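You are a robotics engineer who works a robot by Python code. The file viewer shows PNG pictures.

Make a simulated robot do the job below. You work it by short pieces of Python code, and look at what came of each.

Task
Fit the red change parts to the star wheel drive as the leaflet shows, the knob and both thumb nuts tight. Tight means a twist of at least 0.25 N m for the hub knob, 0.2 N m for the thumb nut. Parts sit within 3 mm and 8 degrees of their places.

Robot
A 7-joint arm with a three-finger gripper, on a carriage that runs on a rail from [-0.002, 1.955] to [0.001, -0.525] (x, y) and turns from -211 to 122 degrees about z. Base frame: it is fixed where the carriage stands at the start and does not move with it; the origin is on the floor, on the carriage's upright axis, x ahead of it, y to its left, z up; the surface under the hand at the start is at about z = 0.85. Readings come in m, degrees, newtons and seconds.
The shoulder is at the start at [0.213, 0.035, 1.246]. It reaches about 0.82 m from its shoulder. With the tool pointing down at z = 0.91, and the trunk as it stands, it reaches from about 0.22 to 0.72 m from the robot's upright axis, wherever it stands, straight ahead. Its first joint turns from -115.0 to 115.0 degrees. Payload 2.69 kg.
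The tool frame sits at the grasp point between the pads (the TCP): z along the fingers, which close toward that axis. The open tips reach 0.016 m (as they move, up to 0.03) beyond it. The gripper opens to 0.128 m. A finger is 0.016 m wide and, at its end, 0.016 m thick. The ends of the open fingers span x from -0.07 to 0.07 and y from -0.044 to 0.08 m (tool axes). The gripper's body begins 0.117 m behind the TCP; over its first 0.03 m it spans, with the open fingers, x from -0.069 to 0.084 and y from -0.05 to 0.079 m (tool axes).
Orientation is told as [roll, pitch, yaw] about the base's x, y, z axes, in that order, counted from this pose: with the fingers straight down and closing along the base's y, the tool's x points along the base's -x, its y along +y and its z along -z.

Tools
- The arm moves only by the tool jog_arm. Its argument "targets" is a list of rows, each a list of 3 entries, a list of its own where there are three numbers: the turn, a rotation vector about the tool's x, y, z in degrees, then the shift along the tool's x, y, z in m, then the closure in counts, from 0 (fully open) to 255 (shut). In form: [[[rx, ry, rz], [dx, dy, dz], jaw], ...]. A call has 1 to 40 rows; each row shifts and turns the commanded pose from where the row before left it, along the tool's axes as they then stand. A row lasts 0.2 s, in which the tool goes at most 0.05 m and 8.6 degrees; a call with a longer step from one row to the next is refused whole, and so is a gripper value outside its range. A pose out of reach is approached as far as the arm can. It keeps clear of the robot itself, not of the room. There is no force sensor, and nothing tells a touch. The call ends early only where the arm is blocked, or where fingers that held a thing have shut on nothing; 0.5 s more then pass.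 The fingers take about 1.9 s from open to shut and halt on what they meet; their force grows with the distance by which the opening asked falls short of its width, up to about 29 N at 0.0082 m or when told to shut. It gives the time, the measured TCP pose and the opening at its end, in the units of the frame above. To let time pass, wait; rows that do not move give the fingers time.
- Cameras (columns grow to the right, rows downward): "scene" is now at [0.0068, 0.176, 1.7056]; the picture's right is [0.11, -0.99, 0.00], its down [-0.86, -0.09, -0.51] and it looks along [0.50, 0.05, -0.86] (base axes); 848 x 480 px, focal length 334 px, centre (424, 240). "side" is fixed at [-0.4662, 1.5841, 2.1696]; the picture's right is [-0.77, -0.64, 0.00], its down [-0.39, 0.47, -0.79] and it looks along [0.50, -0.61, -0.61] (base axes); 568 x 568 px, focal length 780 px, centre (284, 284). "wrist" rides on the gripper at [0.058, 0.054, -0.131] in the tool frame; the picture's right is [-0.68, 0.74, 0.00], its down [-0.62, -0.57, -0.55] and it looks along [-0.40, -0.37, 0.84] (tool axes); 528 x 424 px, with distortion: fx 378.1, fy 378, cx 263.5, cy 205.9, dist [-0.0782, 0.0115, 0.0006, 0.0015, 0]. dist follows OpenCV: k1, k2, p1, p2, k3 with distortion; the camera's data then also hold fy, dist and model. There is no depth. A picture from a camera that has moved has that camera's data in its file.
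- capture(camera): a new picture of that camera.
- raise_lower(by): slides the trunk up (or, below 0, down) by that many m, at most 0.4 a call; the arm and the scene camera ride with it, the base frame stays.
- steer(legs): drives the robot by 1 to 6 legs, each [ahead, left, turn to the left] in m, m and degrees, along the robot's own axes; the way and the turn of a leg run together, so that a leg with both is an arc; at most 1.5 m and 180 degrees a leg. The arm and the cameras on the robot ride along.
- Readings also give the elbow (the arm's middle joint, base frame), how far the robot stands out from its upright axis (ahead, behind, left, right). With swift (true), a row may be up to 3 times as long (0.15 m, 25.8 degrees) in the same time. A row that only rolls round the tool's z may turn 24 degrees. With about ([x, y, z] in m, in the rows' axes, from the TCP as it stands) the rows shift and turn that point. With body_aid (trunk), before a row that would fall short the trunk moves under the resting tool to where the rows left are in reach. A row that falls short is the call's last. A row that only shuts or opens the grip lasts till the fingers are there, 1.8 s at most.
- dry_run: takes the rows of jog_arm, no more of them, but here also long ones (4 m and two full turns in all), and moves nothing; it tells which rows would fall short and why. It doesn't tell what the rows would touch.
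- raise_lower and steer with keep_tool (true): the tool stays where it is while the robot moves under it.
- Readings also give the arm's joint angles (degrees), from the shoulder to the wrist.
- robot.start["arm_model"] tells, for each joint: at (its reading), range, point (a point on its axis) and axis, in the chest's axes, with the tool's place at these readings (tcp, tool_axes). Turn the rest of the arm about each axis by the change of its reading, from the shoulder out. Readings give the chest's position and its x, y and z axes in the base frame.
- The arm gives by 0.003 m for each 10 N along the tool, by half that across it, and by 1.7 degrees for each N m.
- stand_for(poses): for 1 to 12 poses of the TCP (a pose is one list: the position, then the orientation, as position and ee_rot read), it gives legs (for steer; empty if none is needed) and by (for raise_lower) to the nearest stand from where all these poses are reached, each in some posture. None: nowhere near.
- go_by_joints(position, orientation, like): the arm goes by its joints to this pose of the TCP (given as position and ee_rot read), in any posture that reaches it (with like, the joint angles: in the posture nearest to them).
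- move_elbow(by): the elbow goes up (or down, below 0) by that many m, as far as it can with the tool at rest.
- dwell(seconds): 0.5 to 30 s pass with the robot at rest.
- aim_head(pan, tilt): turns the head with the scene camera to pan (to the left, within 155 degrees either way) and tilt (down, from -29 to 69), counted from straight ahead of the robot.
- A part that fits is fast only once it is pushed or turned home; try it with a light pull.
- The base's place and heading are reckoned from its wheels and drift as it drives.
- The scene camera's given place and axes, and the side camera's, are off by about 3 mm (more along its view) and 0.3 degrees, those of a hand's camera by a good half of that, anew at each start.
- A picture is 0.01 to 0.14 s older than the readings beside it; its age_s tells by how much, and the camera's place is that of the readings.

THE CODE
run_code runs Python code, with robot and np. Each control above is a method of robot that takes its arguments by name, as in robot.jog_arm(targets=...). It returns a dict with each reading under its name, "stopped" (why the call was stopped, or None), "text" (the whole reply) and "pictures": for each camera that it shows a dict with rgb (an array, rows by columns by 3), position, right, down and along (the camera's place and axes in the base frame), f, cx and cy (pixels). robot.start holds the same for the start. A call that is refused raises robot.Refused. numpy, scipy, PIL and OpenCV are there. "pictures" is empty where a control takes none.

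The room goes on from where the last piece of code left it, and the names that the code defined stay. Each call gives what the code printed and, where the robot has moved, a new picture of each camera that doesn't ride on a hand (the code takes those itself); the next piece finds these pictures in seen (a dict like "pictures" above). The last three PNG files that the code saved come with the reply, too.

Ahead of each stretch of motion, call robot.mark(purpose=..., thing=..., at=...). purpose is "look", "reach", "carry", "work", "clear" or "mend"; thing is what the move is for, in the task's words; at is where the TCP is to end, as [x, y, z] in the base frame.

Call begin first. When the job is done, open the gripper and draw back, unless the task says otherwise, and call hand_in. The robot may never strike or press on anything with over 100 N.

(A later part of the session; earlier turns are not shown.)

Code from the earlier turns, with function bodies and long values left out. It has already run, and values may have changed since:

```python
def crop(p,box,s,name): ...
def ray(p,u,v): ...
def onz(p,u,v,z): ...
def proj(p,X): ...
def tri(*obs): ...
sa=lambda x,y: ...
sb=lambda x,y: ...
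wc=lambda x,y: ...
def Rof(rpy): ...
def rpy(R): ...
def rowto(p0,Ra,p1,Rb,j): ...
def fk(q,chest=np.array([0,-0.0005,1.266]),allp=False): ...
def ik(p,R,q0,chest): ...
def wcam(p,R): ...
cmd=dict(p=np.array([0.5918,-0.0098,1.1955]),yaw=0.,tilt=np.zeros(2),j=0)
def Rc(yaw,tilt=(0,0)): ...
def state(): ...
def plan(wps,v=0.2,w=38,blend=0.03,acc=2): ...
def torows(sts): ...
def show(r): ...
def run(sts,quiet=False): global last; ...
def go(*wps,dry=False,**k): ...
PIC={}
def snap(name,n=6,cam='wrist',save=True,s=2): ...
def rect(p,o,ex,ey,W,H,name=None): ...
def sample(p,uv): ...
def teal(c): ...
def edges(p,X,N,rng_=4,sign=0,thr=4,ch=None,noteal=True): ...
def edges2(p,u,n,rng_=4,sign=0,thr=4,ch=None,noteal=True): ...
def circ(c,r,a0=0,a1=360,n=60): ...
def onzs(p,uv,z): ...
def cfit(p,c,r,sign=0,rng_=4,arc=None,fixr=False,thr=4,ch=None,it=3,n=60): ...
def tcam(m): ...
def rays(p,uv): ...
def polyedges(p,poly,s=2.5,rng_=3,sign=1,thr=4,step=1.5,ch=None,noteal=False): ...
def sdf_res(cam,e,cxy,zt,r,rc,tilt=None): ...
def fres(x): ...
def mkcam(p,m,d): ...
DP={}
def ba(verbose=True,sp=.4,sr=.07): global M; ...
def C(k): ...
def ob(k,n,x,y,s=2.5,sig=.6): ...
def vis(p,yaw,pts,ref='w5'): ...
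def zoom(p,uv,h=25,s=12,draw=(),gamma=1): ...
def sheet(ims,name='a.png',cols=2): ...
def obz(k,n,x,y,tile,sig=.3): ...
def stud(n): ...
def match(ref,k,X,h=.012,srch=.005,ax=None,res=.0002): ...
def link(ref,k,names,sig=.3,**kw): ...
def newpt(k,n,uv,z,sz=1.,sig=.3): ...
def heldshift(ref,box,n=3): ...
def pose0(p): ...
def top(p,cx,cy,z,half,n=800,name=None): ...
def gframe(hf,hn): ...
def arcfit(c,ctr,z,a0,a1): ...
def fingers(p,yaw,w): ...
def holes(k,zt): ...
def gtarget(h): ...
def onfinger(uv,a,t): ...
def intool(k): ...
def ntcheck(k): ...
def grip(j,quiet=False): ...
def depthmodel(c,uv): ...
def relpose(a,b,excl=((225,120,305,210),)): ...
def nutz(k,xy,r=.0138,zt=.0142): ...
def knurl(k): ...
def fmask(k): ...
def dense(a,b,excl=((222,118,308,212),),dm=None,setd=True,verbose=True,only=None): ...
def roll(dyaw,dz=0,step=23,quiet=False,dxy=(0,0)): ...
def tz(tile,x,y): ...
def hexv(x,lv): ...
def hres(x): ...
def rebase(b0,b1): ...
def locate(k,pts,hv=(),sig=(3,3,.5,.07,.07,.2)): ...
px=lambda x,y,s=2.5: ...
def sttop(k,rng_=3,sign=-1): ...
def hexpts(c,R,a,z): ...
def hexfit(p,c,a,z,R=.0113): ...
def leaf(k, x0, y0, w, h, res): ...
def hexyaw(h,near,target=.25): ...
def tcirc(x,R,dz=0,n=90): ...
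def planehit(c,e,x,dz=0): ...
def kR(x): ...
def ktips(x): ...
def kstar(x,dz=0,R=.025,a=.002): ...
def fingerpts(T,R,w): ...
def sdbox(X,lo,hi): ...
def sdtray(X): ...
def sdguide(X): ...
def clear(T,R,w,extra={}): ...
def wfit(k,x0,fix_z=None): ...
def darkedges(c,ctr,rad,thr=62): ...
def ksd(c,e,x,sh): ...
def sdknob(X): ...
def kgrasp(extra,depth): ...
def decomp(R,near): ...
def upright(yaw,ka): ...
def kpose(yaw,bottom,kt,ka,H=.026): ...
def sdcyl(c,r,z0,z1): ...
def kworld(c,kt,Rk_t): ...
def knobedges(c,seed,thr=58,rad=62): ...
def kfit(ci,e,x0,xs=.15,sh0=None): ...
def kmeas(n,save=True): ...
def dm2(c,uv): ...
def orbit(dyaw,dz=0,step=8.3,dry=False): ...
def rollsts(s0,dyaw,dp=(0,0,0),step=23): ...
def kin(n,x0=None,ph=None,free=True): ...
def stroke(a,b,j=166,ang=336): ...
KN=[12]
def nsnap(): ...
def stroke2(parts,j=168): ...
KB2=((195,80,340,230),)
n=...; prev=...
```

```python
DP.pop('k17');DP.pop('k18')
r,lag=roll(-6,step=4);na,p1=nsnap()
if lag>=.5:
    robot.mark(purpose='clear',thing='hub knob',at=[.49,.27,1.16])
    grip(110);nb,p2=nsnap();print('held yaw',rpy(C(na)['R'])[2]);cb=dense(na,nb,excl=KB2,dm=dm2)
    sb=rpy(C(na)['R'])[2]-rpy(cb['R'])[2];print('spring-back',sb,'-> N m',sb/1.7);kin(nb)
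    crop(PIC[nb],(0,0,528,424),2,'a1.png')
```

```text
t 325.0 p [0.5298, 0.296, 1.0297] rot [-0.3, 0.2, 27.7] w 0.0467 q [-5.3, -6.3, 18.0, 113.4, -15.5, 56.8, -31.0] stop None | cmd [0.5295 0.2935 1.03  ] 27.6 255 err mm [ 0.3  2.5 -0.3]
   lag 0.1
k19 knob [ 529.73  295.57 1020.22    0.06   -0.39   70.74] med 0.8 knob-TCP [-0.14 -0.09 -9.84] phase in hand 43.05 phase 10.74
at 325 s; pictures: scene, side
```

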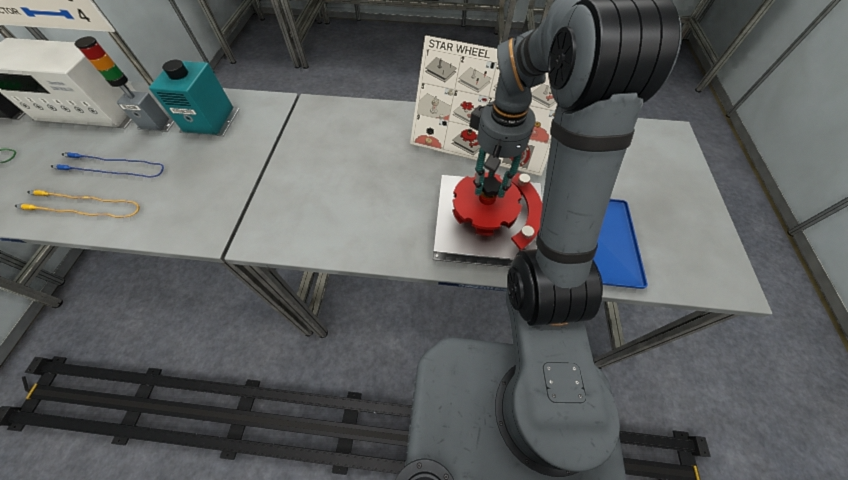

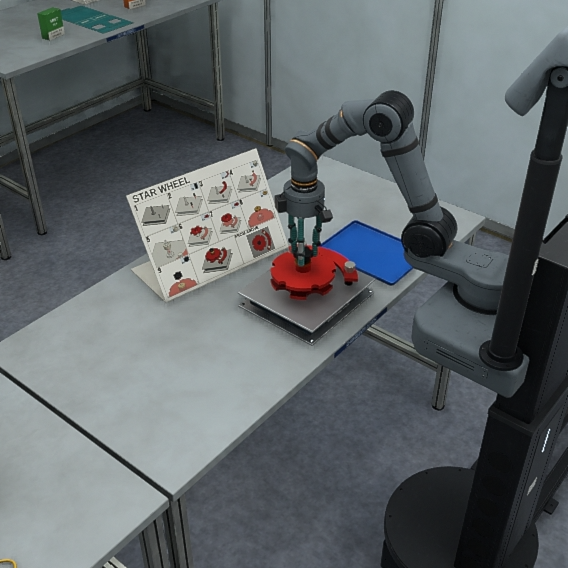

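```python
p0=p1
robot.mark(purpose='work',thing='hub knob',at=[.5298,.2953,float(cmd['p'][2]-.0008)])
for a in(64,64,64):
    r,lag=roll(-a,-.0015*a/360,step=22);n,p1=nsnap();sl=(p1-p0+30)%60-30;print('   slip',round(sl,2))
    if r['stopped'] or abs(sl)>1.2 or lag>.8: break
```

```text
t 326.1 p [0.5298, 0.2959, 1.0295] rot [-0.1, -0.2, -35.4] w 0.0467 q [-14.0, 6.8, 17.9, 113.6, -15.3, 56.6, 27.6] stop None | cmd [0.5295 0.2935 1.0297] -36.4 255 err mm [ 0.3  2.4 -0.2]
   lag 1.0
k20 knob [ 529.85  295.75 1020.14   -0.33   -0.05  -47.63] med 0.78 knob-TCP [-0.03  0.1  -9.79] phase in hand 47.81 phase 12.37
   slip 4.76
at 326 s; pictures: scene, side
```

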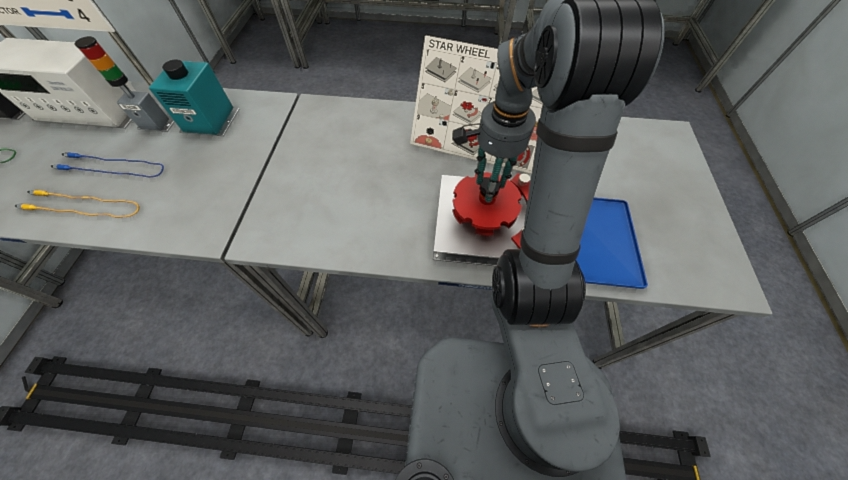

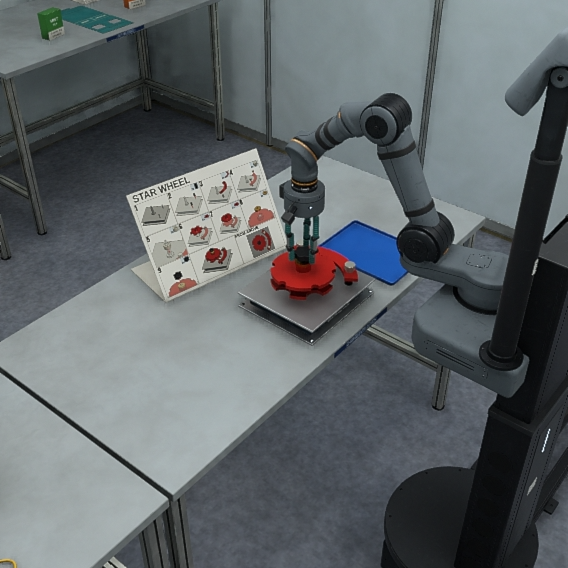

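```python
r,lag=roll(-7,step=4);na,p2=nsnap();print('slip',p2-p1)
crop(PIC[na],(0,0,528,424),2,'a1.png')
```

```text
t 327.0 p [0.5298, 0.2959, 1.0294] rot [-0.1, -0.3, -42.2] w 0.0472 q [-15.0, 8.2, 18.0, 113.5, -15.3, 56.5, 34.1] stop None | cmd [0.5295 0.2935 1.0297] -43.4 255 err mm [ 0.3  2.4 -0.3]
   lag 1.2
k21 knob [ 529.85  295.71 1020.24   -0.21    0.07    7.29] med 1.02 knob-TCP [ 0.02  0.16 -9.63] phase in hand 49.55 phase 7.29
slip 1.739730755060691
at 327 s; pictures: scene, side, a1.png
```

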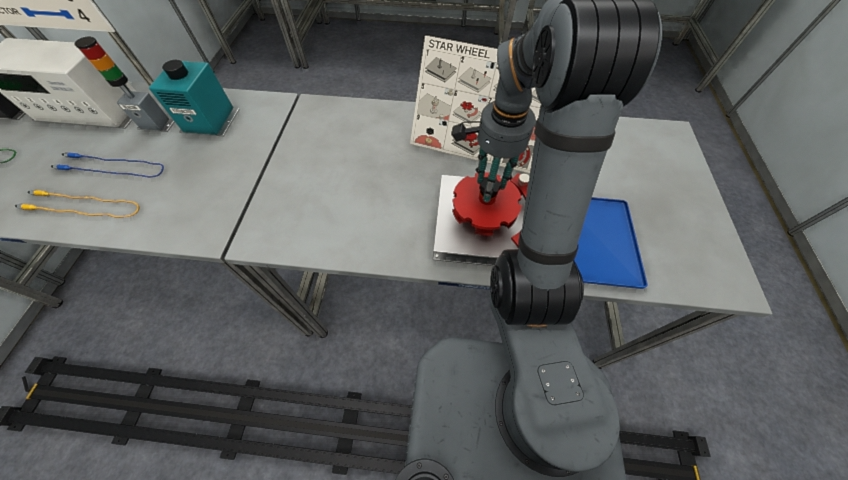

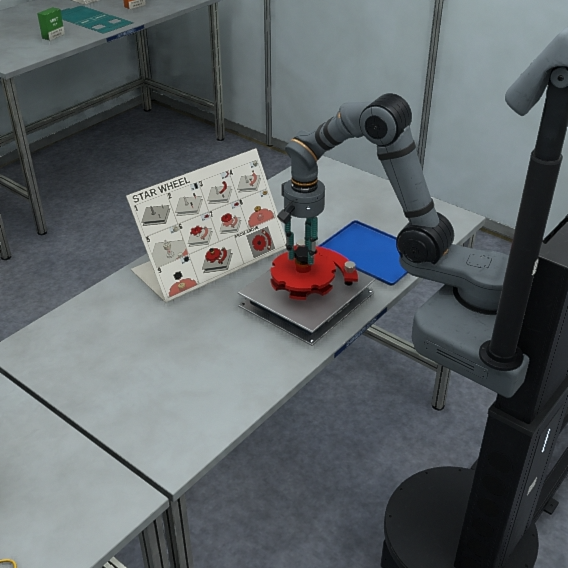

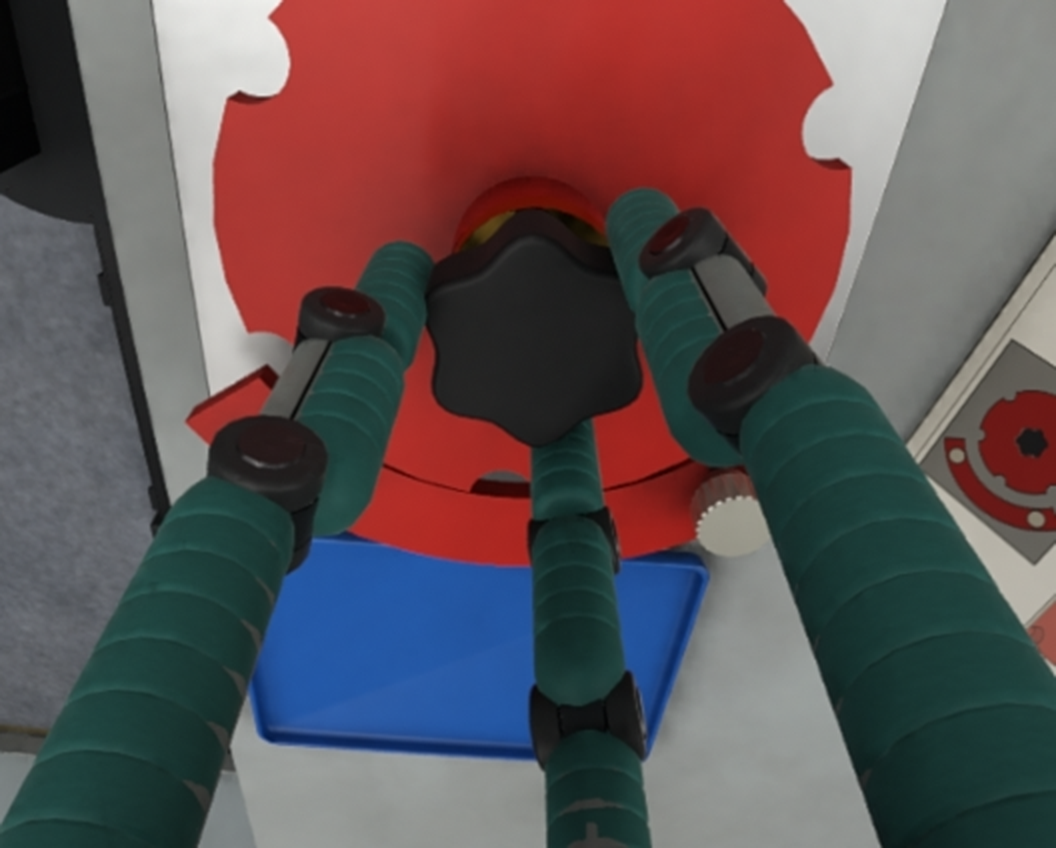

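```python
robot.mark(purpose='clear',thing='hub knob',at=[.47,.28,1.17])
grip(110);nb,p3=nsnap();print('held yaw',rpy(C(na)['R'])[2]);cb=dense(na,nb,excl=KB2,dm=dm2)
sb=rpy(C(na)['R'])[2]-rpy(cb['R'])[2];print('spring-back',sb,'-> N m',sb/1.7);kin(nb)
crop(PIC[nb],(0,0,528,424),2,'a1.png')
```

```text
t 327.7 p [0.5292, 0.2951, 1.0311] rot [-0.2, -0.1, -43.7] w 0.0725 q [-15.2, 8.5, 18.0, 113.6, -15.2, 56.5, 35.5] stop None | cmd [0.5295 0.2935 1.0297] -43.4 110 err mm [-0.3  1.6  1.4]
k22 knob [ 529.72  295.11 1021.02   -0.49   -0.1     7.52] med 0.59 knob-TCP [ 0.33 -0.18 -9.64] phase in hand 51.19 phase 7.52
held yaw -42.26364486989043
dense k21 k22 1907 0.41 [ 0.07  0.48 -0.98 -0.01 -0.12 -0.21] [0.5295 0.2958 1.0297] [ -0.1   -0.21 -43.89] lag -0.49
spring-back 1.6248386426066475 -> N m 0.9557874368274397
k22 knob [ 529.82  295.59 1020.04   -0.5    -0.18    7.3 ] med 0.59 knob-TCP [ 0.36 -0.18 -9.64] phase in hand 51.18 phase 7.3
at 328 s; pictures: scene, side, a1.png
```

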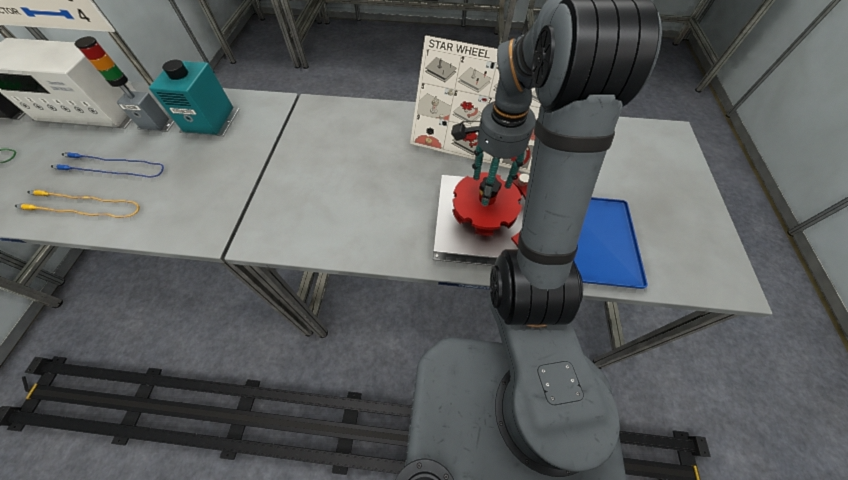

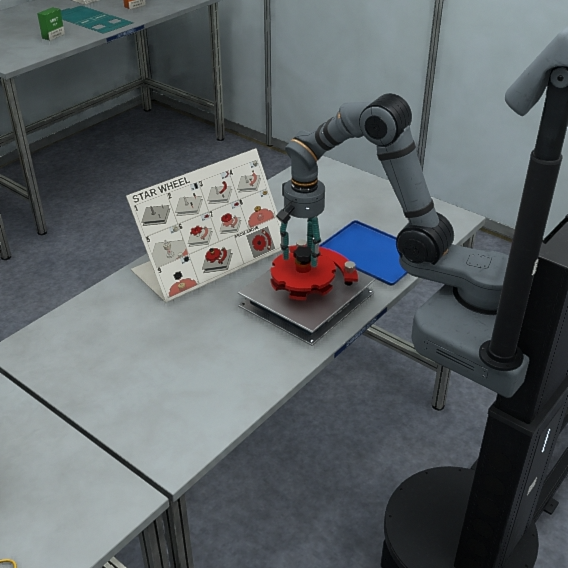

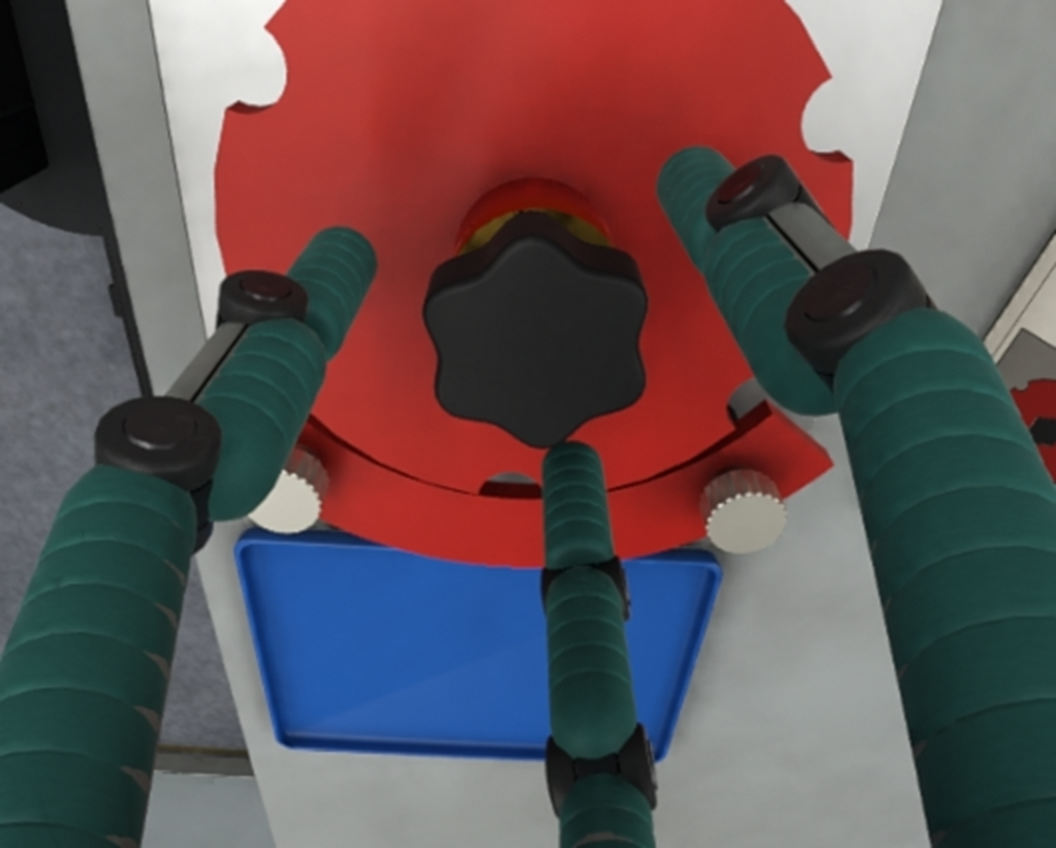

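```python
wps=[dict(z=1.085,j=70,b=.025),dict(p=[.49,.278,1.17],j=0)]
go(*wps,dry=True)
robot.mark(purpose='clear',thing='hub knob',at=[.49,.28,1.17])
r=go(*wps,v=.16)
snap('fin');snap('sc_f',cam='scene',save=False);snap('si_f',cam='side',save=False)
X=np.array([.56,.26,.95])
sheet([zoom(PIC['sc_f'],proj(PIC['sc_f'],X)[0],80,5),zoom(PIC['si_f'],proj(PIC['si_f'],X)[0],80,5)],'c.png')
```

```text
7 every row is in reach
t 329.6 p [0.4894, 0.2813, 1.1699] rot [-0.1, 0.0, -43.8] w 0.128 q [-11.8, 5.2, 1.3, 100.3, -28.2, 93.8, 22.2] stop None | cmd [0.49  0.278 1.17 ] -43.4 0 err mm [-0.6  3.3 -0.1]
tile (420, 111, 5)
tile (222, 184, 5)
at 330 s; pictures: scene, side, fin.png, c.png
```

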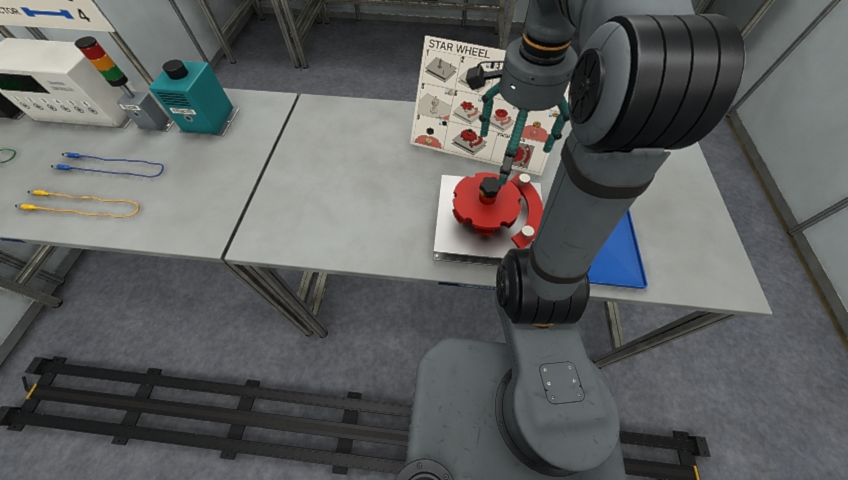

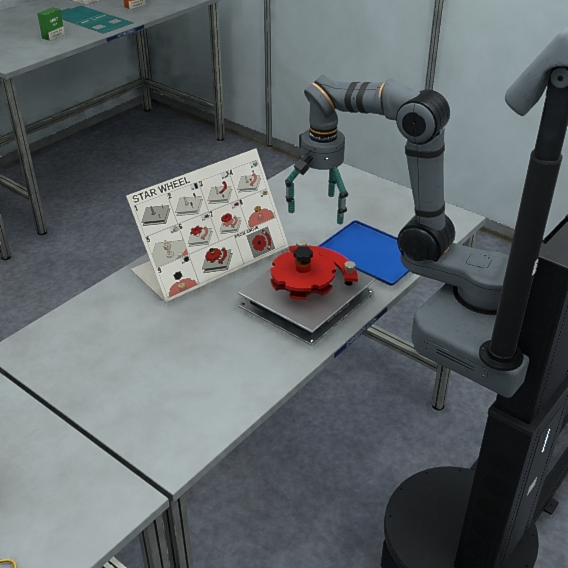

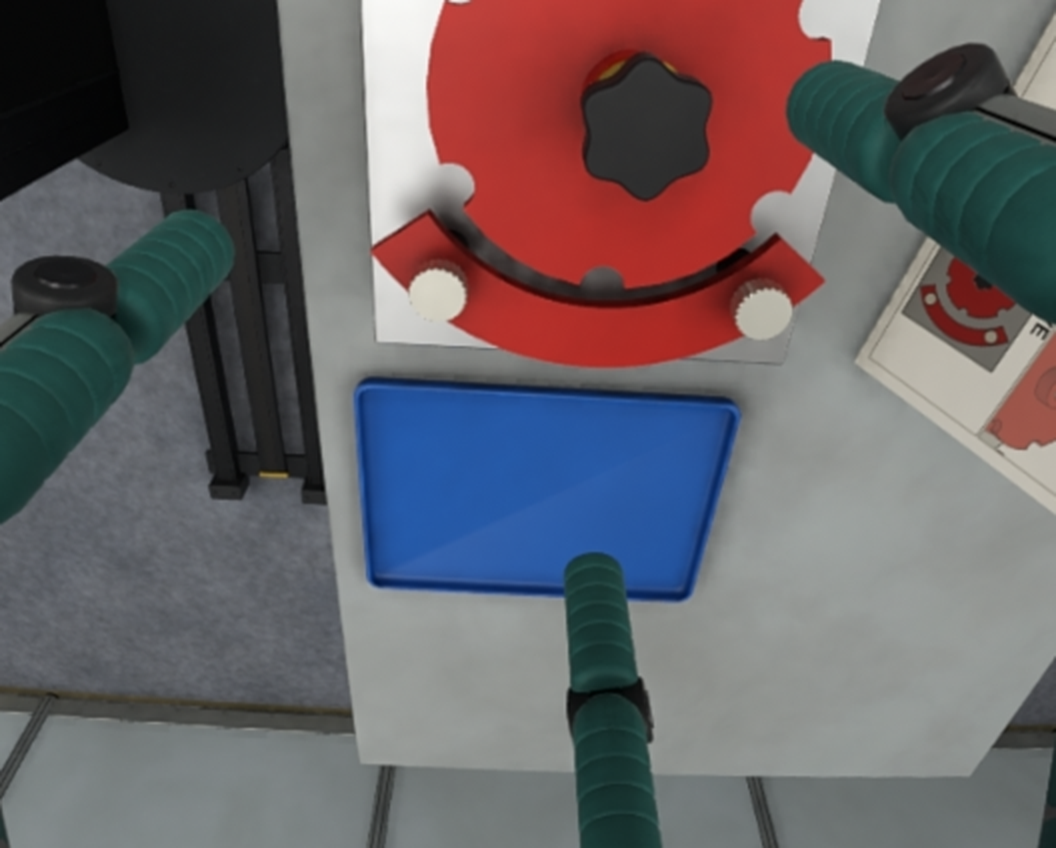

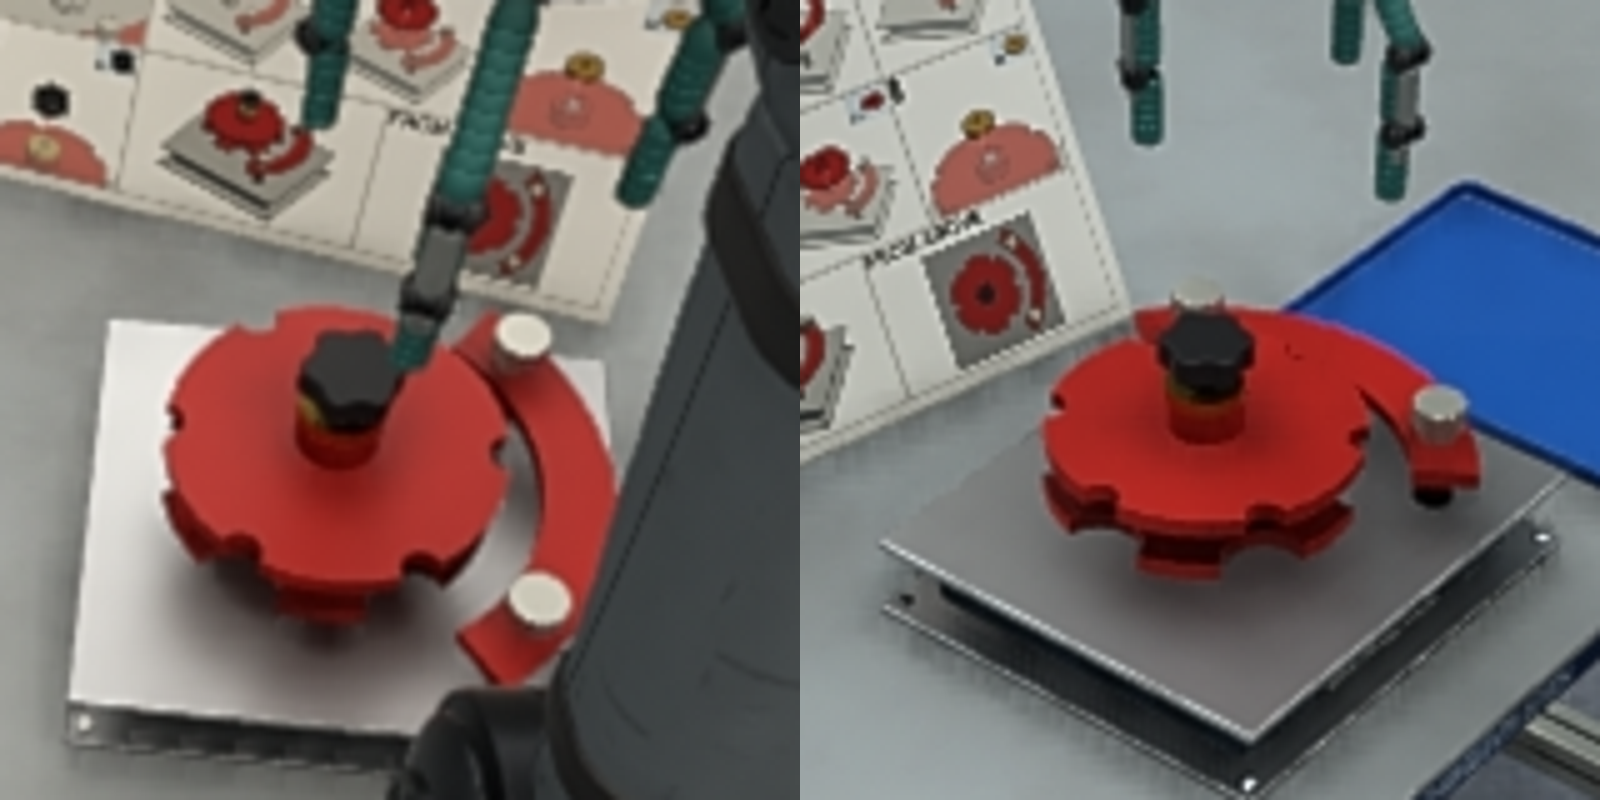

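Request:
hand_in()

```text
Handed in.
```

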